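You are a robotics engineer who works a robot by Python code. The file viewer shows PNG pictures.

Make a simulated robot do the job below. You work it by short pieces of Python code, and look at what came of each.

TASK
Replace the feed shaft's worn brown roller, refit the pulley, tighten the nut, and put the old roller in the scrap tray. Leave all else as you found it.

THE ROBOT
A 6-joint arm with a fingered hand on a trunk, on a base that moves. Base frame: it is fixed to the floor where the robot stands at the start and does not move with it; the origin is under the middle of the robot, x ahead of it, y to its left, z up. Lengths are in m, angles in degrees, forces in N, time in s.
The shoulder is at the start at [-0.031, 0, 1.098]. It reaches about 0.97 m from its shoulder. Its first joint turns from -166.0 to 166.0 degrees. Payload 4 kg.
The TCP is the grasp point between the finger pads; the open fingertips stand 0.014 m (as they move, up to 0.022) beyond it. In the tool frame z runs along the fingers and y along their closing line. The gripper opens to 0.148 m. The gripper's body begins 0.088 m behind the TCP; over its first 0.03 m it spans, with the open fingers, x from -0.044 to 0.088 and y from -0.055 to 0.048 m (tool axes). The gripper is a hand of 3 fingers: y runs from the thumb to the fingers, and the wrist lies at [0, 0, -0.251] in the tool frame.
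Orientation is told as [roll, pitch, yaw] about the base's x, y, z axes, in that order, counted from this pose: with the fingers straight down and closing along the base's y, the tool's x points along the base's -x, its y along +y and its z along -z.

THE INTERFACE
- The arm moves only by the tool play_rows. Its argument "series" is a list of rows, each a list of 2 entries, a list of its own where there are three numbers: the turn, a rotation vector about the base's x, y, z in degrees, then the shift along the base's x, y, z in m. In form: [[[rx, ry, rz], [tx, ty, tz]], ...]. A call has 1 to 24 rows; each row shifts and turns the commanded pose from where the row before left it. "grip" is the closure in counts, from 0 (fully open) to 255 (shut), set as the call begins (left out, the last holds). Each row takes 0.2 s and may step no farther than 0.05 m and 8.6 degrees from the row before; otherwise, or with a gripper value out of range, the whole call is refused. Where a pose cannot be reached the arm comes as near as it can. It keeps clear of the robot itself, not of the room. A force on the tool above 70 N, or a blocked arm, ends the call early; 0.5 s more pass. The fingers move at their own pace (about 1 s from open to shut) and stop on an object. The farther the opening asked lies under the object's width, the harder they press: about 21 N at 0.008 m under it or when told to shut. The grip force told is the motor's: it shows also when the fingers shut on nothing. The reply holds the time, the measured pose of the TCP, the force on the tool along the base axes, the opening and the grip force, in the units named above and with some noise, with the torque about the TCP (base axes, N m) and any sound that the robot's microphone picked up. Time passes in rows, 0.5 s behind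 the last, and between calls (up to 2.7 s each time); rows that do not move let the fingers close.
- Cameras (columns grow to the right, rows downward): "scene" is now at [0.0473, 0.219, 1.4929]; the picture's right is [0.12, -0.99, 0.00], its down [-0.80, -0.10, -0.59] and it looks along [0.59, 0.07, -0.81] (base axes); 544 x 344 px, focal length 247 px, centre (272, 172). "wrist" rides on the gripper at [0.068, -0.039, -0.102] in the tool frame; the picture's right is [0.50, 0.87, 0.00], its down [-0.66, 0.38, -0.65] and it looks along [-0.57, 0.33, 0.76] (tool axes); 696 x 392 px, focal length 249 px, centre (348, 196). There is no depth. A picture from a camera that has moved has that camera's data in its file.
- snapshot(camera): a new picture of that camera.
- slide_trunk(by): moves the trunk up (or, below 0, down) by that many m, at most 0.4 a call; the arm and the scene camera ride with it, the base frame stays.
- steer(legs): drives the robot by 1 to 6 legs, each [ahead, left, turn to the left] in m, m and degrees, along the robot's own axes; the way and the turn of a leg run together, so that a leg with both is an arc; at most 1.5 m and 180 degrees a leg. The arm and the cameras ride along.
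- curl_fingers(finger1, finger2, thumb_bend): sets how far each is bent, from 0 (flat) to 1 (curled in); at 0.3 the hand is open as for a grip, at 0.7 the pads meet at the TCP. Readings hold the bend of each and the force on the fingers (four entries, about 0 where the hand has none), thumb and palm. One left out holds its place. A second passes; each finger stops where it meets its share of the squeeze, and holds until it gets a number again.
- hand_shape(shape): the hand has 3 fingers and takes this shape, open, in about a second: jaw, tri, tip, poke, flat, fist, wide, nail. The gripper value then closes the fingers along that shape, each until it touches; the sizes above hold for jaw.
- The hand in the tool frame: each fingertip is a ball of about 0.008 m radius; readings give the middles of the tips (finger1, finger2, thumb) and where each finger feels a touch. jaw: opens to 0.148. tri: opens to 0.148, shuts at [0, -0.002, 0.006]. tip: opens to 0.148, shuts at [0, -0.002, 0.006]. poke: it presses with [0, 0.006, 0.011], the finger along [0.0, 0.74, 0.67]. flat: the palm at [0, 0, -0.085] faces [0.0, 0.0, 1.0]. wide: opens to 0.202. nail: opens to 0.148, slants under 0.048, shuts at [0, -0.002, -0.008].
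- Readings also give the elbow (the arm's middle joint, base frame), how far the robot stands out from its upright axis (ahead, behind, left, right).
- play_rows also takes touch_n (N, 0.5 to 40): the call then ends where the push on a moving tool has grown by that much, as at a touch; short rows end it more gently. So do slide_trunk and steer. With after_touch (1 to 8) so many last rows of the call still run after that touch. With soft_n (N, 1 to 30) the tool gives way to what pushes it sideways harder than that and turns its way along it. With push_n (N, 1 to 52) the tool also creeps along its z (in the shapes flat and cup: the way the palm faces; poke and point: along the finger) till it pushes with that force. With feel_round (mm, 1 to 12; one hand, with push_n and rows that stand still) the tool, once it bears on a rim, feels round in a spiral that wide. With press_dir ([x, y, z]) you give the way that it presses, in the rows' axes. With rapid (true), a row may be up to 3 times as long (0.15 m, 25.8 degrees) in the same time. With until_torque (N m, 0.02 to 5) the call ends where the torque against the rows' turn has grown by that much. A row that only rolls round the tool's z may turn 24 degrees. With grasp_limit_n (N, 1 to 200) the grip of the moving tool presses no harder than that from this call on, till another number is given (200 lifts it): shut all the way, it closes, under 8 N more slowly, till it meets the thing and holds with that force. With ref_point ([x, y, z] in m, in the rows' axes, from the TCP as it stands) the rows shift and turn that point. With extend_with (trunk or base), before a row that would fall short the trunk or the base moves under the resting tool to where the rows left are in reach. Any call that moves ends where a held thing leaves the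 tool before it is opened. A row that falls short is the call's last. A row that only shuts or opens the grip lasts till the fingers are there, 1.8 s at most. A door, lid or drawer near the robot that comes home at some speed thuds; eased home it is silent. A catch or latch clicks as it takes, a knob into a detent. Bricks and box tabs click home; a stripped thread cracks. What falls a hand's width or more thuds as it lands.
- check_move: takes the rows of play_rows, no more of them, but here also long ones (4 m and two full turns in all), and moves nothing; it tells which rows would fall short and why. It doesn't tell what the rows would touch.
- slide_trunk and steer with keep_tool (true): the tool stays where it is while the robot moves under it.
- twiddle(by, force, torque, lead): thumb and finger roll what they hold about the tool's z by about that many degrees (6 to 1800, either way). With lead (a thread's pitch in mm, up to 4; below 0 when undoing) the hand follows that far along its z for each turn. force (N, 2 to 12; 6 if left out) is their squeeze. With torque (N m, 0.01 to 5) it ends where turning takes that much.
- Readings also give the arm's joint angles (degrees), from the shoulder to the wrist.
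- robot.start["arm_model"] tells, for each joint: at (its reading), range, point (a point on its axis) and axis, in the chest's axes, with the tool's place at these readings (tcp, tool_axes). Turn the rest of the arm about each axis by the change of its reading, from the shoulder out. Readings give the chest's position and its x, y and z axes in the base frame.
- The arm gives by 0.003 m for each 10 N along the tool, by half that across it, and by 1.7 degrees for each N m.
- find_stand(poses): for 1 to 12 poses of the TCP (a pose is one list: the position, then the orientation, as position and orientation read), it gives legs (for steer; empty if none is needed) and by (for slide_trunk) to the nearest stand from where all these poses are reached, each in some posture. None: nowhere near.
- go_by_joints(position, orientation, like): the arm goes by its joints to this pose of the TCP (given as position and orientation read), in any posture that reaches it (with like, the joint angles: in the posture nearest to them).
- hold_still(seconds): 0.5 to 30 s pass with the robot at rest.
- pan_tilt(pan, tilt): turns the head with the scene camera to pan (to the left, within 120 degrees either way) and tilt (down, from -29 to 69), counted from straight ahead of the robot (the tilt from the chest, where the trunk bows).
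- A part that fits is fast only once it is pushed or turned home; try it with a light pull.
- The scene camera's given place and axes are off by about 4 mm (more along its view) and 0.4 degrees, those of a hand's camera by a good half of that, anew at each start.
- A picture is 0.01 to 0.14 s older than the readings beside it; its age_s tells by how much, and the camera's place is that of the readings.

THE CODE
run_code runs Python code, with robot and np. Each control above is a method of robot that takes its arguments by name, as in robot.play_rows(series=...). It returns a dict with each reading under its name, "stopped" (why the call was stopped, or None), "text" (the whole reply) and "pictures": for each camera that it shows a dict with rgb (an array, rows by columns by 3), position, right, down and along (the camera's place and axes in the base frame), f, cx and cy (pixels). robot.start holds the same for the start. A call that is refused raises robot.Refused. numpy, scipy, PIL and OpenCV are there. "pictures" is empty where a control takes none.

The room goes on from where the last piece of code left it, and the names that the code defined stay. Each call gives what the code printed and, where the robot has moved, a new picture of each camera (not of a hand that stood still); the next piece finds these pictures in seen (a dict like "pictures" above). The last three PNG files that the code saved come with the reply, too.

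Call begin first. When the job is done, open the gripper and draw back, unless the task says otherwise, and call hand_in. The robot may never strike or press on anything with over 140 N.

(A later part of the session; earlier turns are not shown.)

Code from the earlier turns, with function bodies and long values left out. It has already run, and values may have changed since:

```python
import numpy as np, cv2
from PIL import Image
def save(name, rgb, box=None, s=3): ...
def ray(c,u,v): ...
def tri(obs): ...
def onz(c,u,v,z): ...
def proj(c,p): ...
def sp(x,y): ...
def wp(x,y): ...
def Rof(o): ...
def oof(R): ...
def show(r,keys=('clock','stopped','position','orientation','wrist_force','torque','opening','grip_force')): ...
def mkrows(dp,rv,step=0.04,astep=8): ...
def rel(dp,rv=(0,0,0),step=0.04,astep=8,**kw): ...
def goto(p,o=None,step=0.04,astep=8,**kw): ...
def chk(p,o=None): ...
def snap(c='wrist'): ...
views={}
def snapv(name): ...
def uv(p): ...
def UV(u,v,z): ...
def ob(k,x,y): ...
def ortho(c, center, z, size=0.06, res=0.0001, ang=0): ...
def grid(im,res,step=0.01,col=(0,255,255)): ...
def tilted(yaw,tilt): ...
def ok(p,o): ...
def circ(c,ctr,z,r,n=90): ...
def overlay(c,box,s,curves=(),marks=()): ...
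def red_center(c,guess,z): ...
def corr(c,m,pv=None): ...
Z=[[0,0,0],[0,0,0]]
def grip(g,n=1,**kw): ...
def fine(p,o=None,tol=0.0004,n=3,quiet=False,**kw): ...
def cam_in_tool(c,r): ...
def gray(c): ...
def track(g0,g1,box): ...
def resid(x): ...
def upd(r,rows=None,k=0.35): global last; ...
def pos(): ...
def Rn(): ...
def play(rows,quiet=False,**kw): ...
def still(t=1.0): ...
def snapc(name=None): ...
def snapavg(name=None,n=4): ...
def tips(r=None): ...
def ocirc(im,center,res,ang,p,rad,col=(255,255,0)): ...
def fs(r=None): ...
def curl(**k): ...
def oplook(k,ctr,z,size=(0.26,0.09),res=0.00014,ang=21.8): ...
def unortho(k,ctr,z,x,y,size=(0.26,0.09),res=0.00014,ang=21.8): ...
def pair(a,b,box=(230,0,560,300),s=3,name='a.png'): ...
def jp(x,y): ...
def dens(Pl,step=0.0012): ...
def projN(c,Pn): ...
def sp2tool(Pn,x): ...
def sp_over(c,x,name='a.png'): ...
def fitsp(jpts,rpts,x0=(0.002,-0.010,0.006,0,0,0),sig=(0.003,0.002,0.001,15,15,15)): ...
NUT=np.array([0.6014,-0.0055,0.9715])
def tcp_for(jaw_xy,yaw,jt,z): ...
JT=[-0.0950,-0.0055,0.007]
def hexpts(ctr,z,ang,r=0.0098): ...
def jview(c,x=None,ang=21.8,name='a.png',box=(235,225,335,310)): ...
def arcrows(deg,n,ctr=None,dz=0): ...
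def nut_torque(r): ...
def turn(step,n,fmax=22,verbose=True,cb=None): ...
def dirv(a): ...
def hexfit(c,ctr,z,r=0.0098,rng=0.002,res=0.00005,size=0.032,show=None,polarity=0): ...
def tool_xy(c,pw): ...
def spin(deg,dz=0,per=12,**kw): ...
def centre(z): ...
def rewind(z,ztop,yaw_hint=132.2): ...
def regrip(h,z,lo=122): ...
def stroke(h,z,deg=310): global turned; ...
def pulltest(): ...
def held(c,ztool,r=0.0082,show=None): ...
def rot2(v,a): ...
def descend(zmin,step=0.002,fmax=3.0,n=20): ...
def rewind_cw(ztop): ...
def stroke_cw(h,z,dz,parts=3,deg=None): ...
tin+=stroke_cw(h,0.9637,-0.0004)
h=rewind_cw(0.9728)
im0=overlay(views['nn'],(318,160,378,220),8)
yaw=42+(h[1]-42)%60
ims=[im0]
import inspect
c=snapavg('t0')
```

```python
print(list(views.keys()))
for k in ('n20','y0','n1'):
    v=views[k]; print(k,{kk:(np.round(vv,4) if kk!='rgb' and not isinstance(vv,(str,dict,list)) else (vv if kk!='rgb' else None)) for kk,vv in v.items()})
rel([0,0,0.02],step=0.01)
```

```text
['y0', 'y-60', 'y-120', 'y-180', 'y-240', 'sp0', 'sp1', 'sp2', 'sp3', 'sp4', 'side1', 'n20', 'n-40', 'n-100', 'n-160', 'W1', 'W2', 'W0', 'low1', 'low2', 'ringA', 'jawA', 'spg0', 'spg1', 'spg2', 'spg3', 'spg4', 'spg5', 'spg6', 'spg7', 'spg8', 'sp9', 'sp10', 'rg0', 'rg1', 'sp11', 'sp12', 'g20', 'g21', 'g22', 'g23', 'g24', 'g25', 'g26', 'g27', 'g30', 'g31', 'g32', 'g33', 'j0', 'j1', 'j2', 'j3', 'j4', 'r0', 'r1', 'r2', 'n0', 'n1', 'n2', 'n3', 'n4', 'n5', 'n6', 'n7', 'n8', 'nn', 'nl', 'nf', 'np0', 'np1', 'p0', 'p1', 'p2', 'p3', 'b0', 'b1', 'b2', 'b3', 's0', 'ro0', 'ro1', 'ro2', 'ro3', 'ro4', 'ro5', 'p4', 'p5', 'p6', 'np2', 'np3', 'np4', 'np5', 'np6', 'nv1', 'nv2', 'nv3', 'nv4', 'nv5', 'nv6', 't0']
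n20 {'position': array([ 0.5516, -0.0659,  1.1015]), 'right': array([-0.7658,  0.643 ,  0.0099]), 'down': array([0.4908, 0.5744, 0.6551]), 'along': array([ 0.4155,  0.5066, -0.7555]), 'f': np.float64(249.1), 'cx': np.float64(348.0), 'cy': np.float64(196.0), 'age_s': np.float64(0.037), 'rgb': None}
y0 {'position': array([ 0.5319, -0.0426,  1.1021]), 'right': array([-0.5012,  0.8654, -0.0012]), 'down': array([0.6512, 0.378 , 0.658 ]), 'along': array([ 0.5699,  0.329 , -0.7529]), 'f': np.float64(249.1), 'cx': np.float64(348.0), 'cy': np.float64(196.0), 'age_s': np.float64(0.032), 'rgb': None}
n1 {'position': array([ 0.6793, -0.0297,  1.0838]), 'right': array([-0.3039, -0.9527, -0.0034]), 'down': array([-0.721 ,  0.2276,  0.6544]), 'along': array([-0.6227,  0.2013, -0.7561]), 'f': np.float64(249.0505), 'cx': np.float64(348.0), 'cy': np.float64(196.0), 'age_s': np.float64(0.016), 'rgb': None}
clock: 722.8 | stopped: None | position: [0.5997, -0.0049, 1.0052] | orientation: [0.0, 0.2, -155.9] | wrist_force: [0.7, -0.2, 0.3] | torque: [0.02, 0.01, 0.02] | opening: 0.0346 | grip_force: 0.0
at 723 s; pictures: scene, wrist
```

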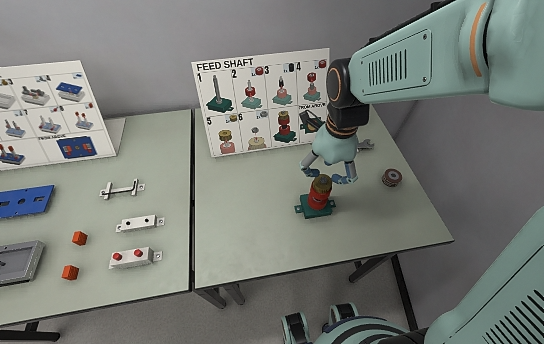

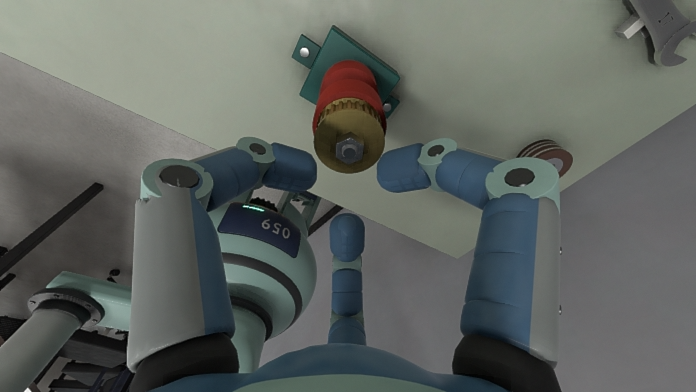

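```python
upd(robot.hand_shape(shape='jaw'))
grip(120,3)
spin(176,0,20)
c=snapavg('t1');print(c['position'],pos(),oof(Rn()))
d=views['n20']['position']-c['position'];print(d)
if np.linalg.norm(d)<0.02: goto(pos()+d,[0,0,20],step=0.005)
c=snapavg('t1');print(c['position'],c['right'])
print(hexfit(c,NUT,0.9717),hexfit(views['n20'],NUT,0.9717))
box=(290,40,410,200)
Image.fromarray(np.hstack([overlay(views['n20'],box,6,[]),overlay(c,box,6,[])])).save('a.png')
```

```text
[ 0.54716297 -0.06820031  1.1107425 ] [ 0.60015 -0.0052   1.00595] [ 0.05004365  0.05004363 20.20002185]
[ 0.00443703  0.00230031 -0.0092425 ]
clock: 729.2 | stopped: None | position: [0.6053, -0.0028, 0.9975] | orientation: [0.1, 0.1, 20.0] | wrist_force: [0.7, -1.0, 0.6] | torque: [-0.02, 0.01, -0.02] | opening: 0.0774 | grip_force: 0.0
[ 0.55265996 -0.06569369  1.1017494 ] [-0.76575091  0.64313262  0.00244503]
(array([ 0.60168742, -0.00493056]), np.float64(49.65613856400766), np.float64(0.009859952686158139)) (array([ 0.60391209, -0.00363807]), np.float64(21.9791348907747), np.float64(0.00969078094963552))
at 729 s; pictures: scene, wrist, a.png
```

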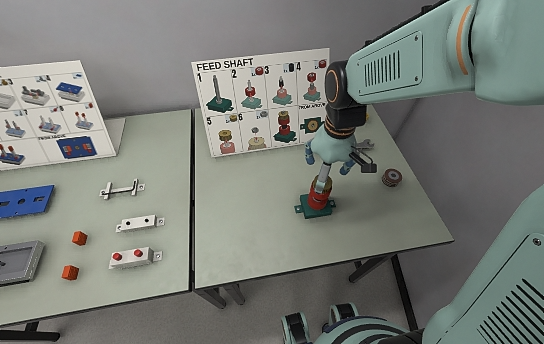

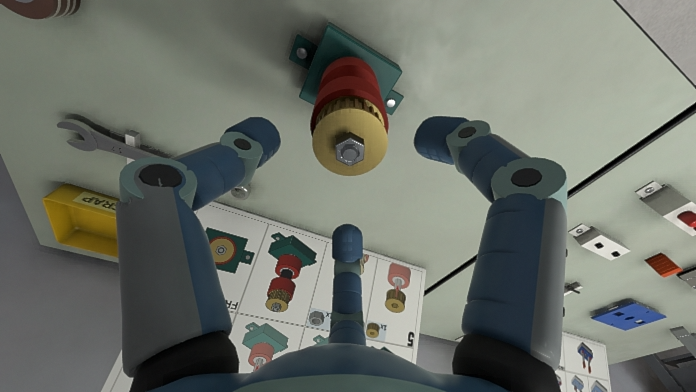

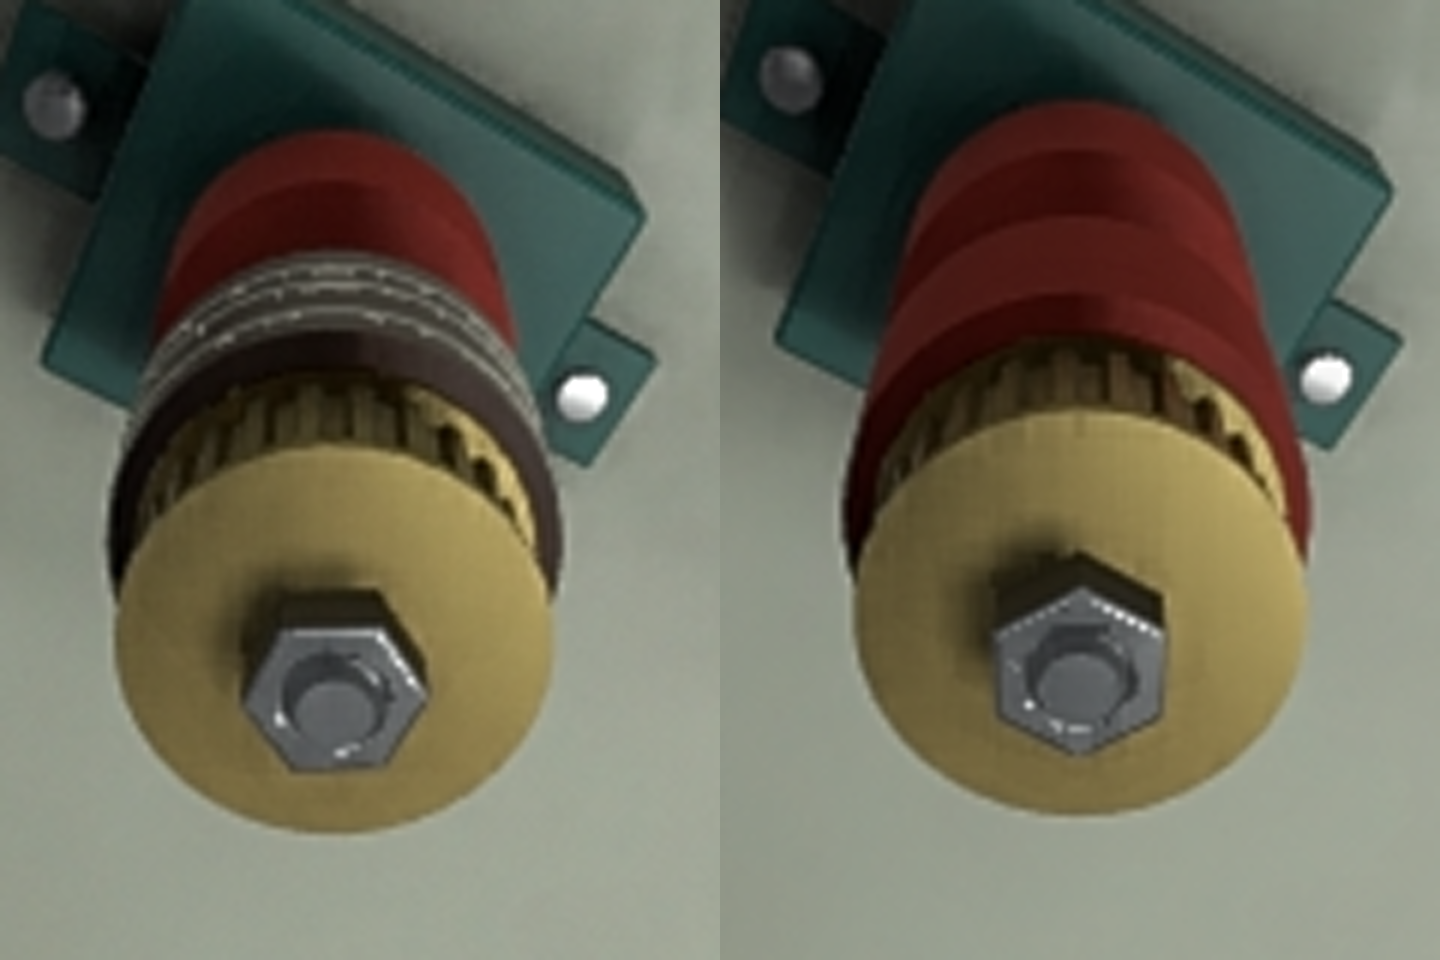

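```python
goto(UV(0.60,-0.28,1.03),[0,0,-20])
goto(UV(0.72,-0.388,0.99),[0,0,-68.6])
grip(150,3)
goto(UV(0.766,-0.388,0.90),[0,0,-68.6],step=0.03)
grip(178,3)
goto(UV(0.766,-0.388,0.862),[0,0,-68.6],step=0.01)
c=snapavg('k0')
print(uv(pos()), tips() if callable(tips) else '')
im=ortho(c,UV(0.757,-0.388,0),0.834,(0.26,0.10),0.0002,21.8)
Image.fromarray(grid(im,0.0002)).save('a.png')
im=ortho(views['g30'],UV(0.757,-0.388,0),0.834,(0.26,0.10),0.0002,21.8)
Image.fromarray(grid(im,0.0002)).save('b.png')
print([ (k,np.round(views[k]['position'],4)) for k in ('g30','g31','g32','g33','k0')])
```

```text
clock: 730.6 | stopped: None | position: [0.6605, -0.0387, 1.0307] | orientation: [0.0, 0.3, -20.2] | wrist_force: [0.1, -0.3, 0.6] | torque: [0.01, 0.03, -0.02] | opening: 0.0774 | grip_force: 0.0
clock: 732.4 | stopped: None | position: [0.8124, -0.0934, 0.9905] | orientation: [0.1, -0.2, -68.9] | wrist_force: [0.4, -0.3, -0.5] | torque: [0.04, -0.03, 0.03] | opening: 0.0774 | grip_force: 0.1
clock: 734.9 | stopped: None | position: [0.855, -0.0759, 0.8997] | orientation: [-0.3, -0.1, -68.7] | wrist_force: [0.6, -0.3, 0.2] | torque: [0.02, 0.04, 0.04] | opening: 0.0601 | grip_force: 0.2
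clock: 737.3 | stopped: None | position: [0.8537, -0.0751, 0.8615] | orientation: [0.0, -0.2, -68.8] | wrist_force: [-0.6, 0.0, 0.7] | torque: [0.01, -0.01, 0.04] | opening: 0.0446 | grip_force: 0.1
[ 0.765 -0.387  0.862] [array([ 0.85885963, -0.04547292,  0.85630408]), array([ 0.87851435, -0.09340704,  0.85669449]), array([ 0.82643571, -0.08591578,  0.85504936])]
[('g30', array([ 0.788 , -0.0261,  0.9449])), ('g31', array([ 0.788 , -0.026 ,  0.9444])), ('g32', array([ 0.7887, -0.0261,  0.9857])), ('g33', array([0.5484, 0.1062, 1.1245])), ('k0', array([ 0.7913, -0.0231,  0.9648]))]
at 737 s; pictures: scene, wrist, a.png, b.png
```

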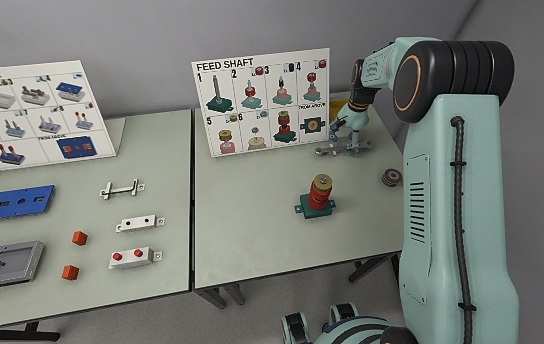

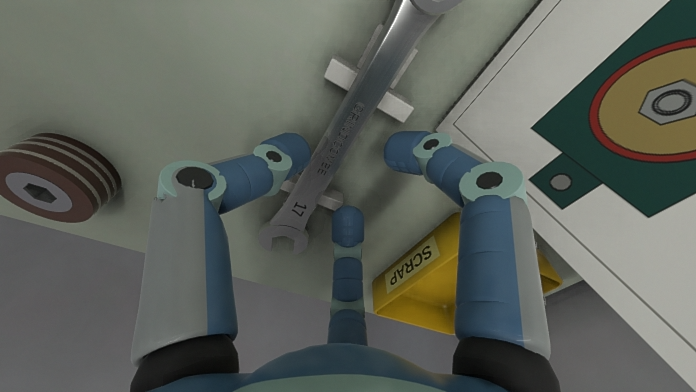

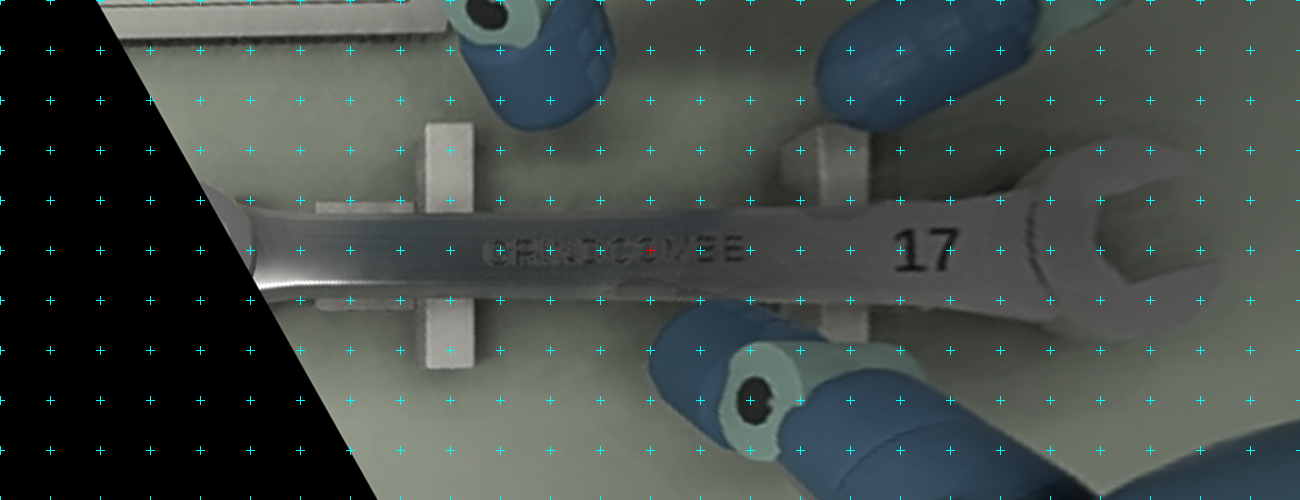

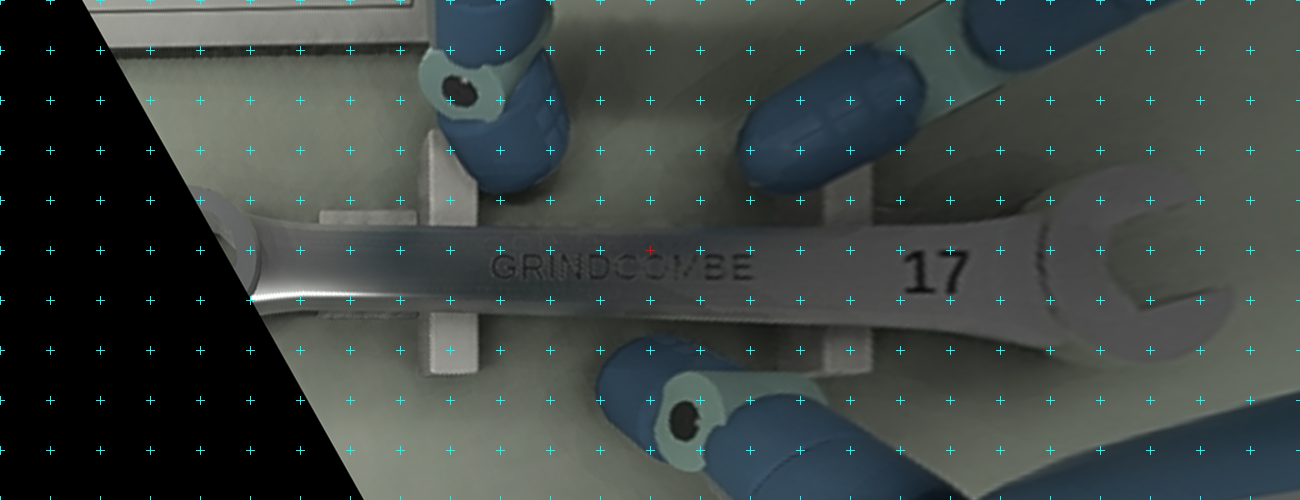

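```python
goto(UV(0.7655,-0.388,0.850),[0,0,-68.6],step=0.004,touch_n=3)
goto(UV(0.7655,-0.388,0.840),[0,0,-68.6],step=0.002,touch_n=3)
c=snapavg('k1')
r=grip(255,8,grasp_limit_n=7);print(r['text'][:900])
c=snapavg('k2')
im=np.vstack([grid(ortho(views[k],UV(0.757,-0.388,0),0.834,(0.26,0.08),0.0002,21.8),0.0002) for k in ('k1','k2','g31')])
Image.fromarray(im).save('a.png')
```

```text
clock: 738.3 | stopped: None | position: [0.8547, -0.0762, 0.8491] | orientation: [-0.1, 0.3, -68.2] | wrist_force: [0.4, 0.5, -0.1] | torque: [0.01, -0.03, 0.01] | opening: 0.0446 | grip_force: 0.1
clock: 739.7 | stopped: None | position: [0.855, -0.0752, 0.8404] | orientation: [0.0, 0.3, -68.2] | wrist_force: [0.1, 0.5, -0.4] | torque: [0.0, -0.01, 0.0] | opening: 0.0446 | grip_force: 0.1
clock: 742.4
position: [0.855, -0.0752, 0.8401]
orientation: [0.0, 0.3, -68.2]
wrist_force: [0.2, -0.3, -0.7]
mean force: [0.18, -0.05, -0.05]
torque: [0.0, 0.0, 0.01]
opening: 0.0184
grip_force: 7.3
shape: jaw
bend: [0.7, 0.7, 0.61]
finger forces: [5.6, 5.6, 0.0, 0.1, 7.7, 0.0]
fingertips: [[0.0071, 0.0039, 0.0046], [-0.0059, 0.0038, 0.0051], [-0.0003, -0.0255, 0.0053]]
touch: [[0.0043, -0.0006, 0.0041], [-0.0051, 0.0, 0.0052], [-0.0001, -0.0188, 0.0064]]
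joint angles: [14.2, 46.1, 0.0, 75.3, 3.2, 50.1, -16.1]
elbow: [0.5679, -0.1092, 1.2826]
joints allow a turn about the tool's z of: [180.0, -150.0]
trunk travel left (down, up): [-0.25, 0.067]
robot x, y, heading: [0.2741, -0.1434, 21.7]
stands out: [0.622, 0.293, 0.345, 0.26]
chest position: [0.2178, -0.1707, 1.1032]
chest axes: [[0.9178, 0.3658, -0.1542], [-0.3702, 0.929, 0.0], [0.1433, 0.0571, 0.988]]
head pan, tilt: [-9.9, 55.1]
at 742 s; pictures: scene, wrist, a.png
```

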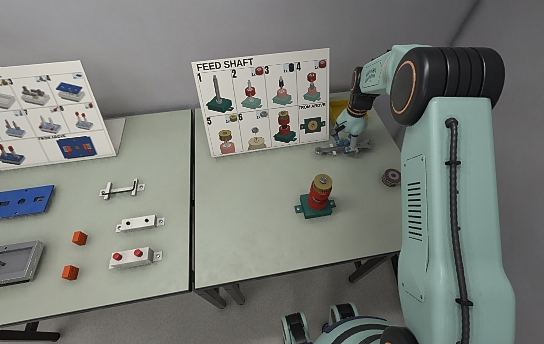

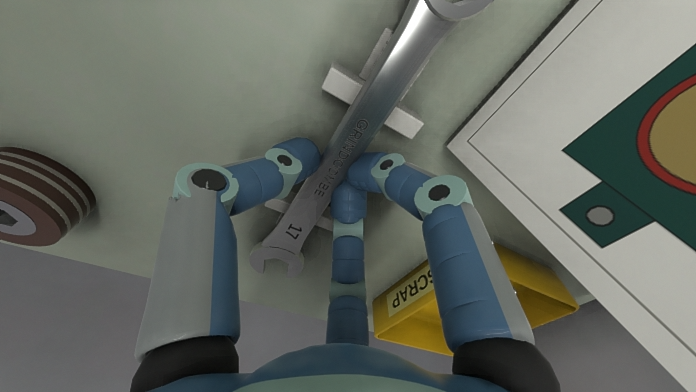

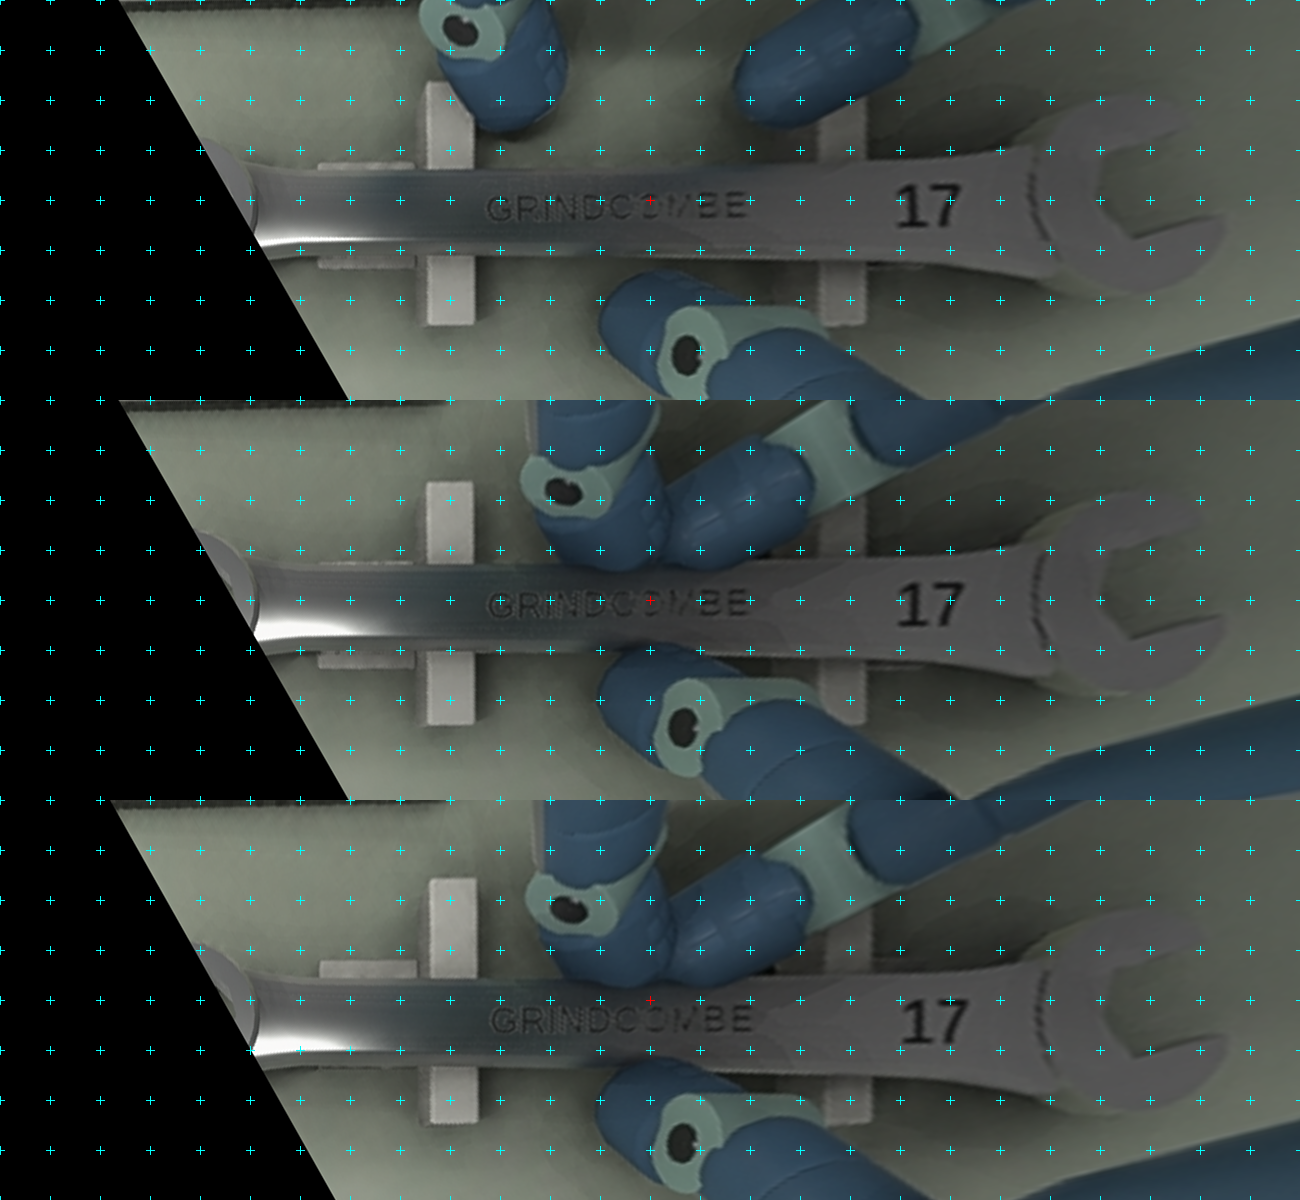

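```python
r=grip(255,5,grasp_limit_n=13);print(r['opening'],r['grip_force'],r['finger forces'],r['fingertips'])
rel([0,0,0.04],step=0.008)
c=snapavg('k3')
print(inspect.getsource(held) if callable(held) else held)
print(JT)
box=(225,200,335,300)
Image.fromarray(np.hstack([overlay(views[k],box,5,[]) for k in ('k2','k3','g32')])).save('a.png')
```

```text
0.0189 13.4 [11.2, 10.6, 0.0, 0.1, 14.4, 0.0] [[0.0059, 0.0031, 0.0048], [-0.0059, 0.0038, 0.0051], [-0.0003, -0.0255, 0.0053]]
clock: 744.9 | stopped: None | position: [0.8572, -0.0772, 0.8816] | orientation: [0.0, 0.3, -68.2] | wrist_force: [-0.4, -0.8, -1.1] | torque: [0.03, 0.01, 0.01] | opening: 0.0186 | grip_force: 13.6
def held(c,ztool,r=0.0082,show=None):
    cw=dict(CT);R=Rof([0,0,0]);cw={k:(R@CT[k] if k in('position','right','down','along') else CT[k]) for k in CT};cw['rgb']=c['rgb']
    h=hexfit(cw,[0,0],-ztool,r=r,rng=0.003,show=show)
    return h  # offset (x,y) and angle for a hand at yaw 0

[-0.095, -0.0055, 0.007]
at 745 s; pictures: scene, wrist, a.png
```

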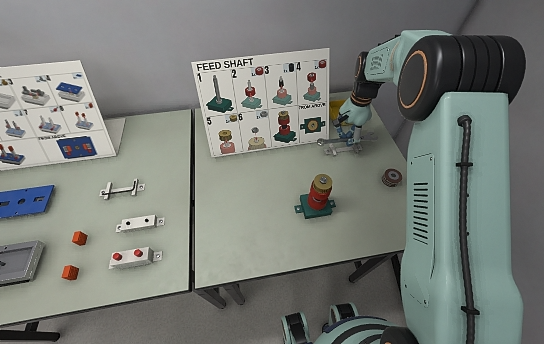

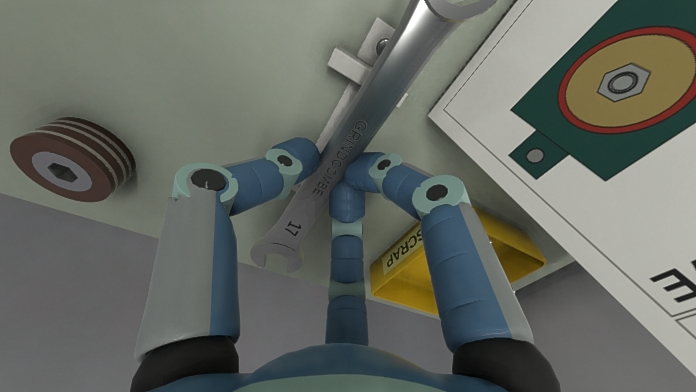

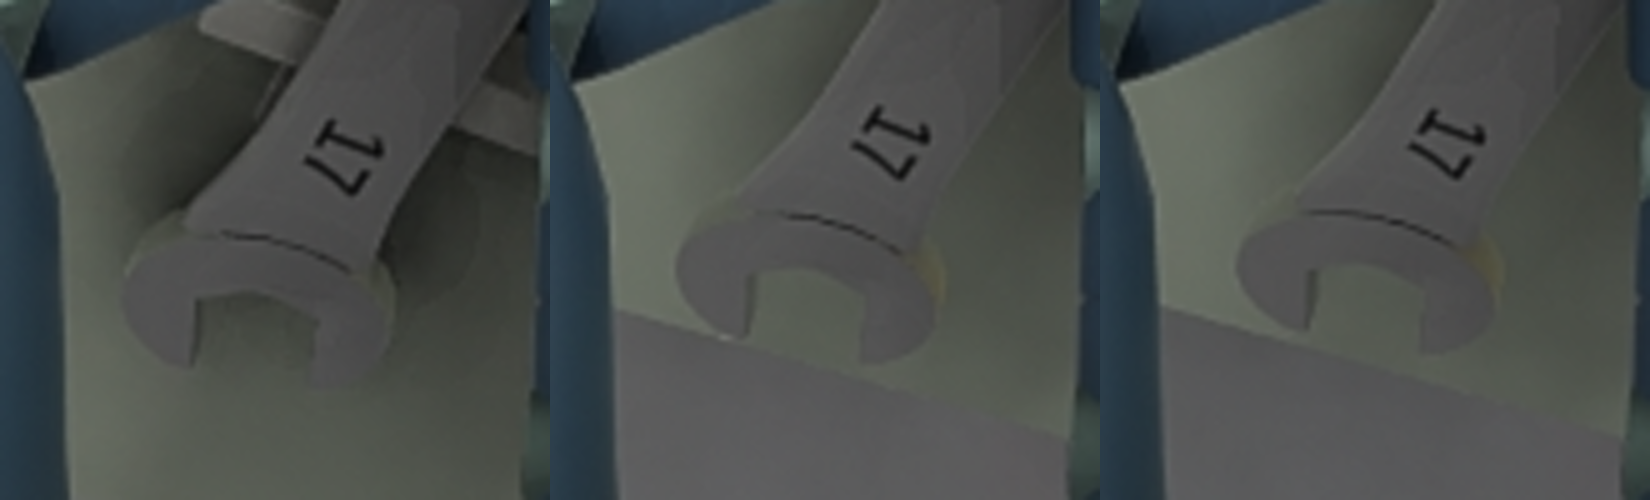

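```python
ANG=49.3; psi=ANG-60; yaw=psi-15.9
goto(UV(0.745,-0.388,0.97),[0,0,-68.6],step=0.03)
goto(UV(0.62,-0.36,1.02),[0,0,-60],step=0.04)
p=tcp_for(NUT-dirv(psi)*0.022,yaw,JT,1.02);print(p,uv(p))
goto(p,[0,0,yaw],step=0.03)
p[2]=0.995
goto(p,[0,0,yaw],step=0.008,touch_n=4)
c=snapavg('k4')
box=(215,205,345,320)
Image.fromarray(np.hstack([overlay(views[k],box,5,[]) for k in ('k4','j0','j1')])).save('a.png')
print([(k,np.round(views[k]['position'],4)) for k in ('k4','j0','j1','j2','j3','j4')])
```

```text
clock: 746.2 | stopped: None | position: [0.8338, -0.0847, 0.9686] | orientation: [0.0, -0.3, -68.7] | wrist_force: [0.5, 0.1, -1.0] | torque: [0.0, -0.04, 0.0] | opening: 0.0186 | grip_force: 12.6
clock: 747.4 | stopped: None | position: [0.7078, -0.1045, 1.019] | orientation: [0.0, -0.2, -60.0] | wrist_force: [1.1, -1.2, -0.4] | torque: [0.01, 0.01, -0.02] | opening: 0.0186 | grip_force: 13.0
[0.49730054 0.04603963 1.02      ] [ 0.479 -0.142  1.02 ]
clock: 749.7 | stopped: None | position: [0.4974, 0.0455, 1.0212] | orientation: [-0.1, -0.3, -26.5] | wrist_force: [1.0, 0.6, -1.5] | torque: [-0.01, 0.0, 0.0] | opening: 0.0186 | grip_force: 13.5
clock: 751.1 | stopped: None | position: [0.4968, 0.0475, 0.9963] | orientation: [0.3, 0.3, -26.4] | wrist_force: [0.7, -0.9, -1.0] | torque: [0.01, 0.01, 0.01] | opening: 0.0186 | grip_force: 12.8
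[('k4', array([0.4146, 0.0438, 1.099 ])), ('j0', array([0.4562, 0.1228, 1.0991])), ('j1', array([0.4582, 0.1244, 1.0796])), ('j2', array([0.4768, 0.1102, 1.0765])), ('j3', array([0.4603, 0.0865, 1.0781])), ('j4', array([ 0.4337, -0.0273,  1.0765]))]
at 751 s; pictures: scene, wrist, a.png
```

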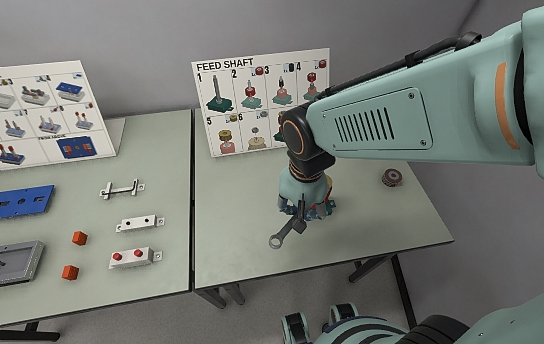

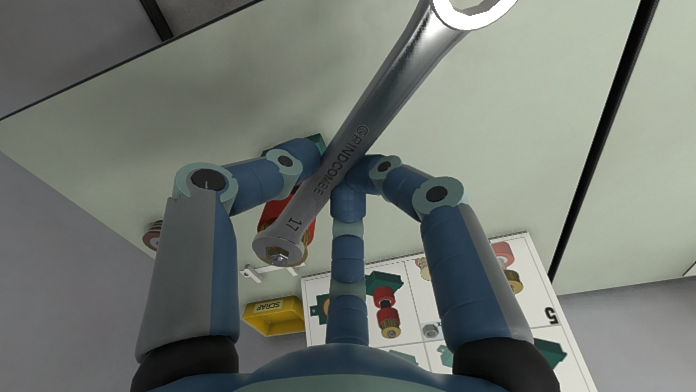

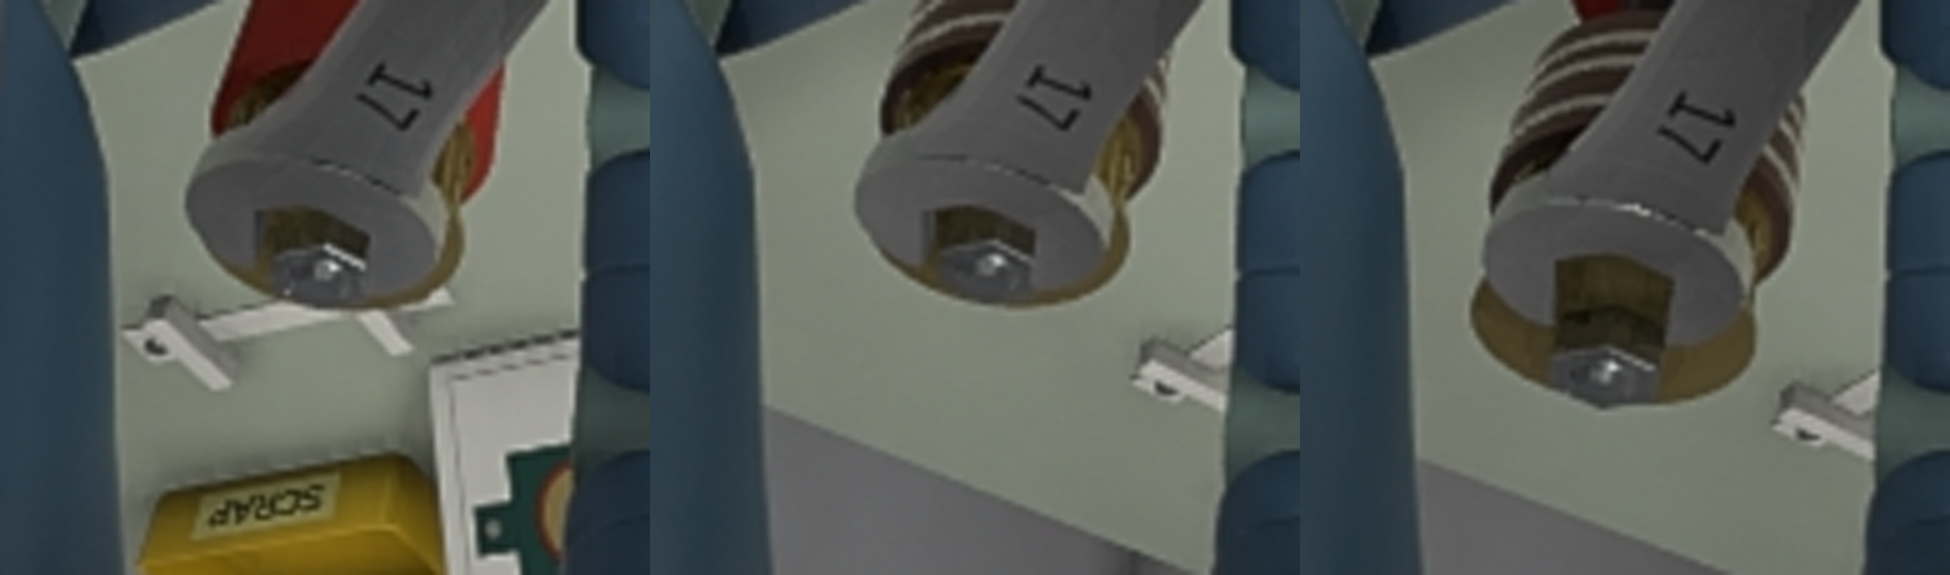

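```python
p=tcp_for(NUT-dirv(psi)*0.022,yaw,JT,0.9735)
goto(p,[0,0,yaw],step=0.003,touch_n=4)
c=snapavg('k5')
box=(235,225,335,310)
Image.fromarray(np.hstack([overlay(views[k],box,8,[]) for k in ('k5','j1')])).save('b.png')
jview(c,None,ANG)
print(pos()-p)
```

```text
clock: 753.2 | stopped: None | position: [0.4974, 0.0473, 0.973] | orientation: [0.1, 0.0, -27.0] | wrist_force: [-0.3, 0.0, -1.6] | torque: [0.0, 0.03, 0.01] | opening: 0.0186 | grip_force: 13.0
[ 3.48106642e-05  4.41130485e-04 -1.75000000e-04]
at 753 s; pictures: scene, wrist, b.png, a.png
```

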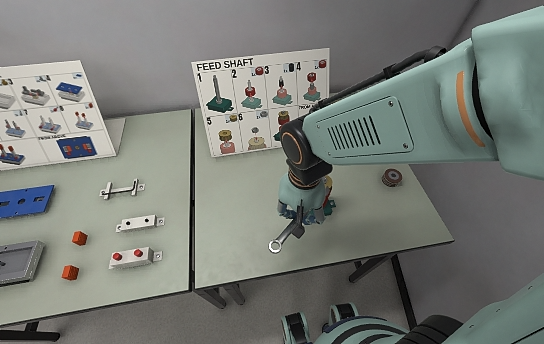

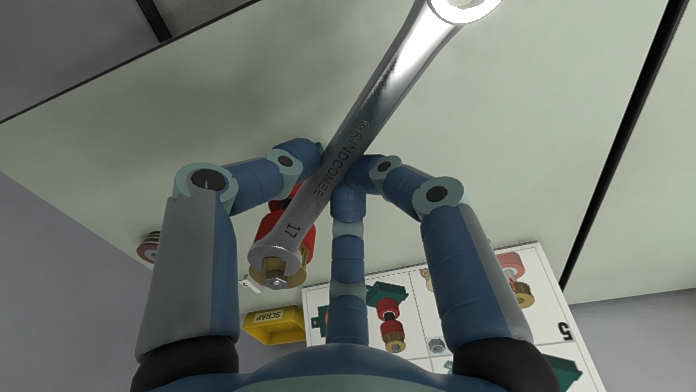

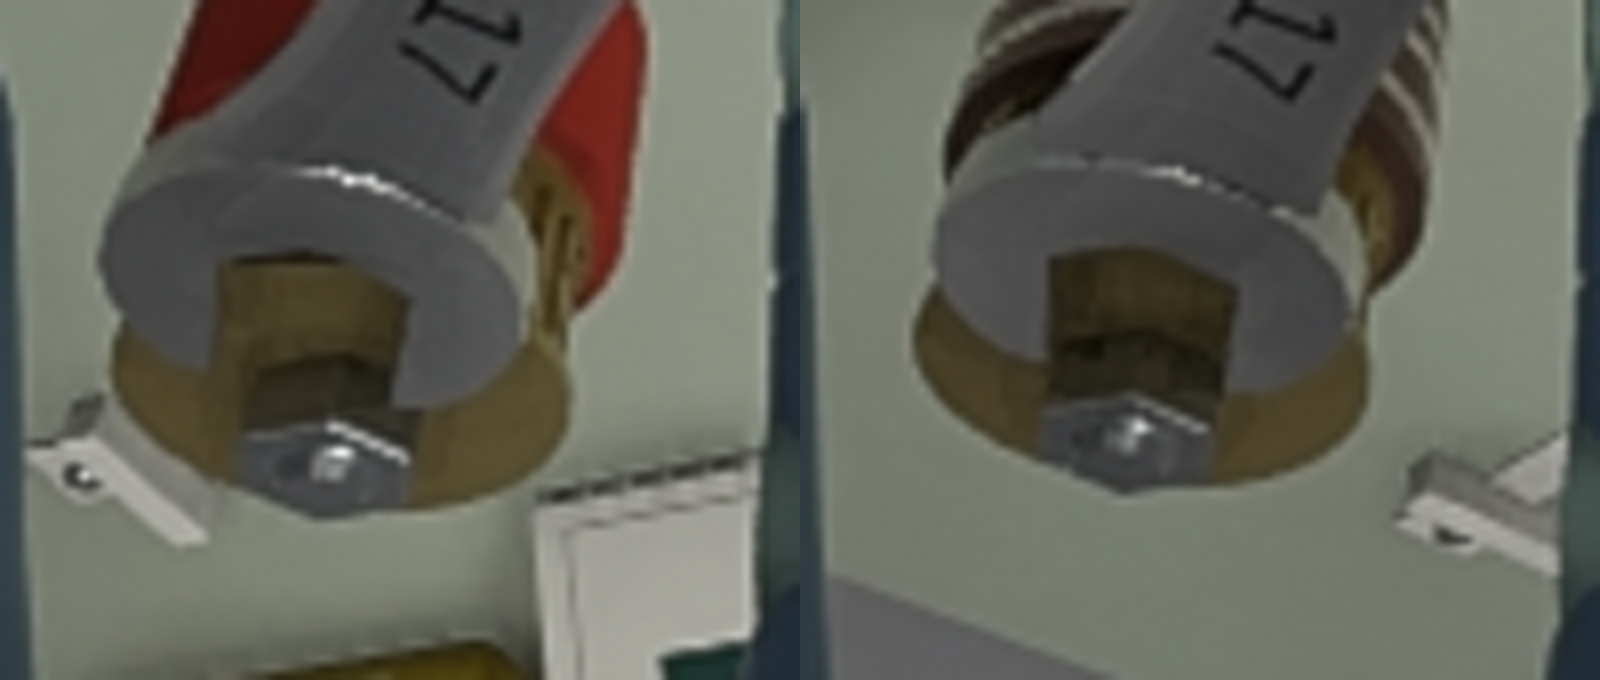

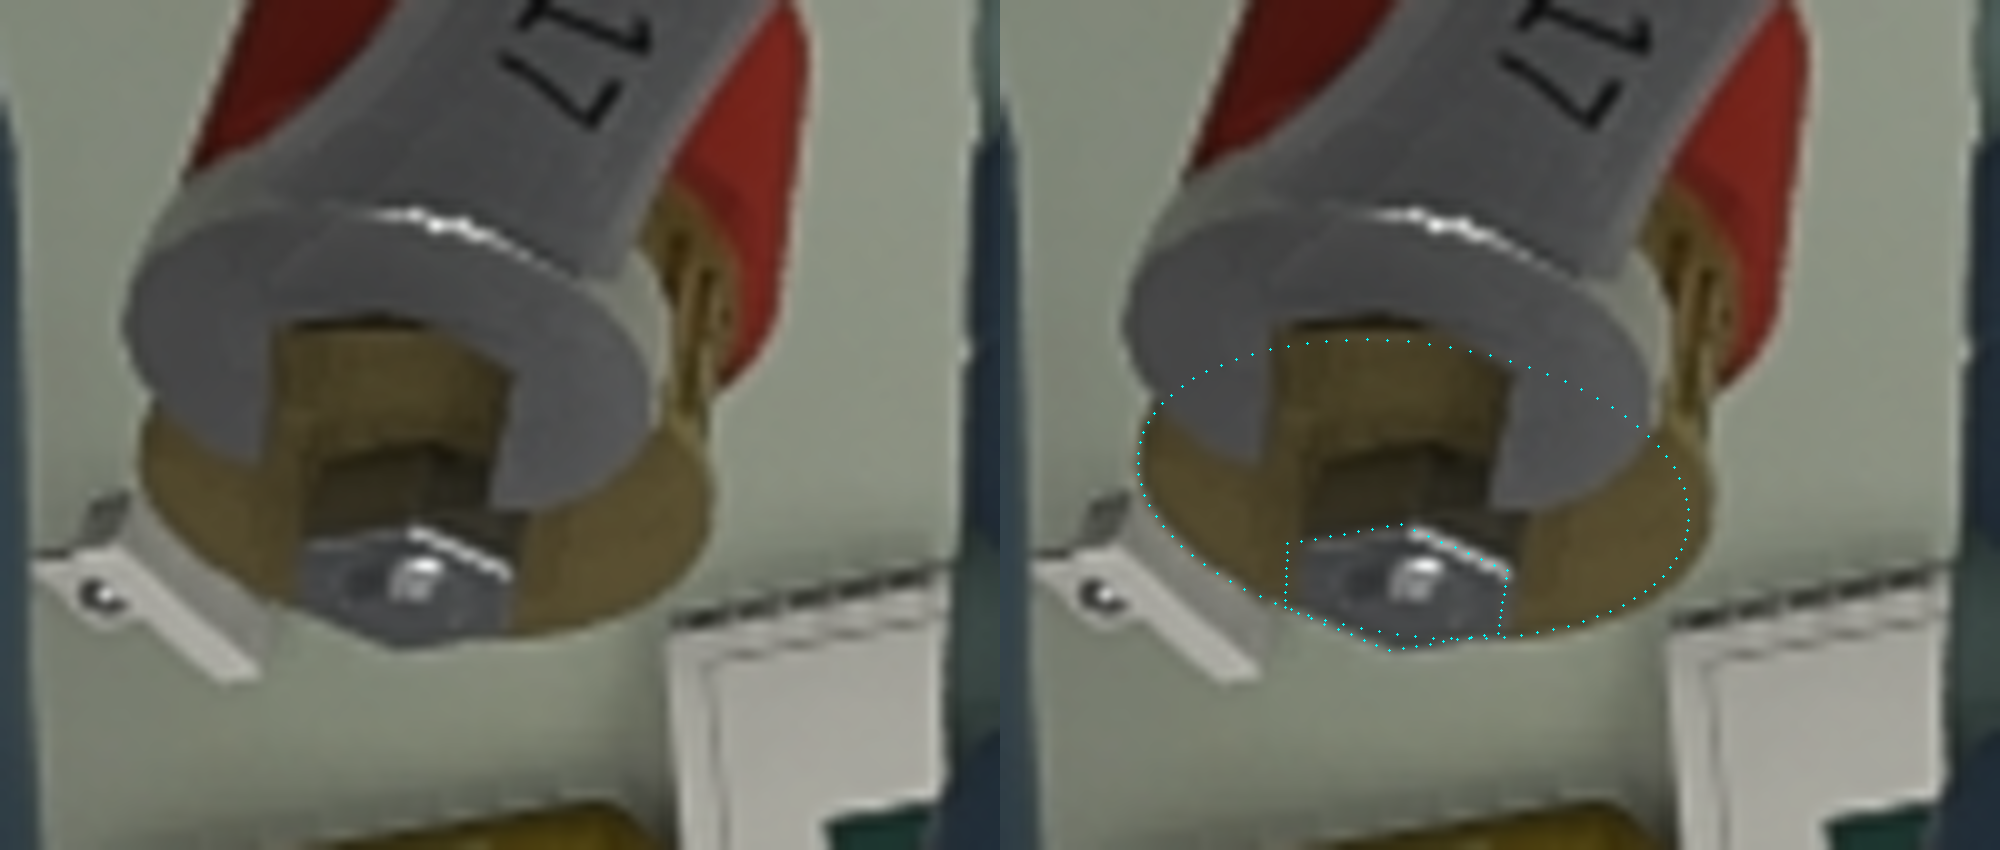

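```python
def jo(c,psi,name='a.png'):
    ims=[]
    for z in (0.9705,0.9715,0.9635):
        ims.append(grid(ortho(c,NUT-dirv(psi)*0.008,z,0.06,0.0001,psi),0.0001))
    Image.fromarray(np.hstack(ims)).save(name)
jo(views['k5'],psi)
jo(views['j1'],21.8-60,'b.png')
jo(views['j2'],21.8-60,'c.png')
```

```text
at 753 s; pictures: a.png, b.png, c.png
```

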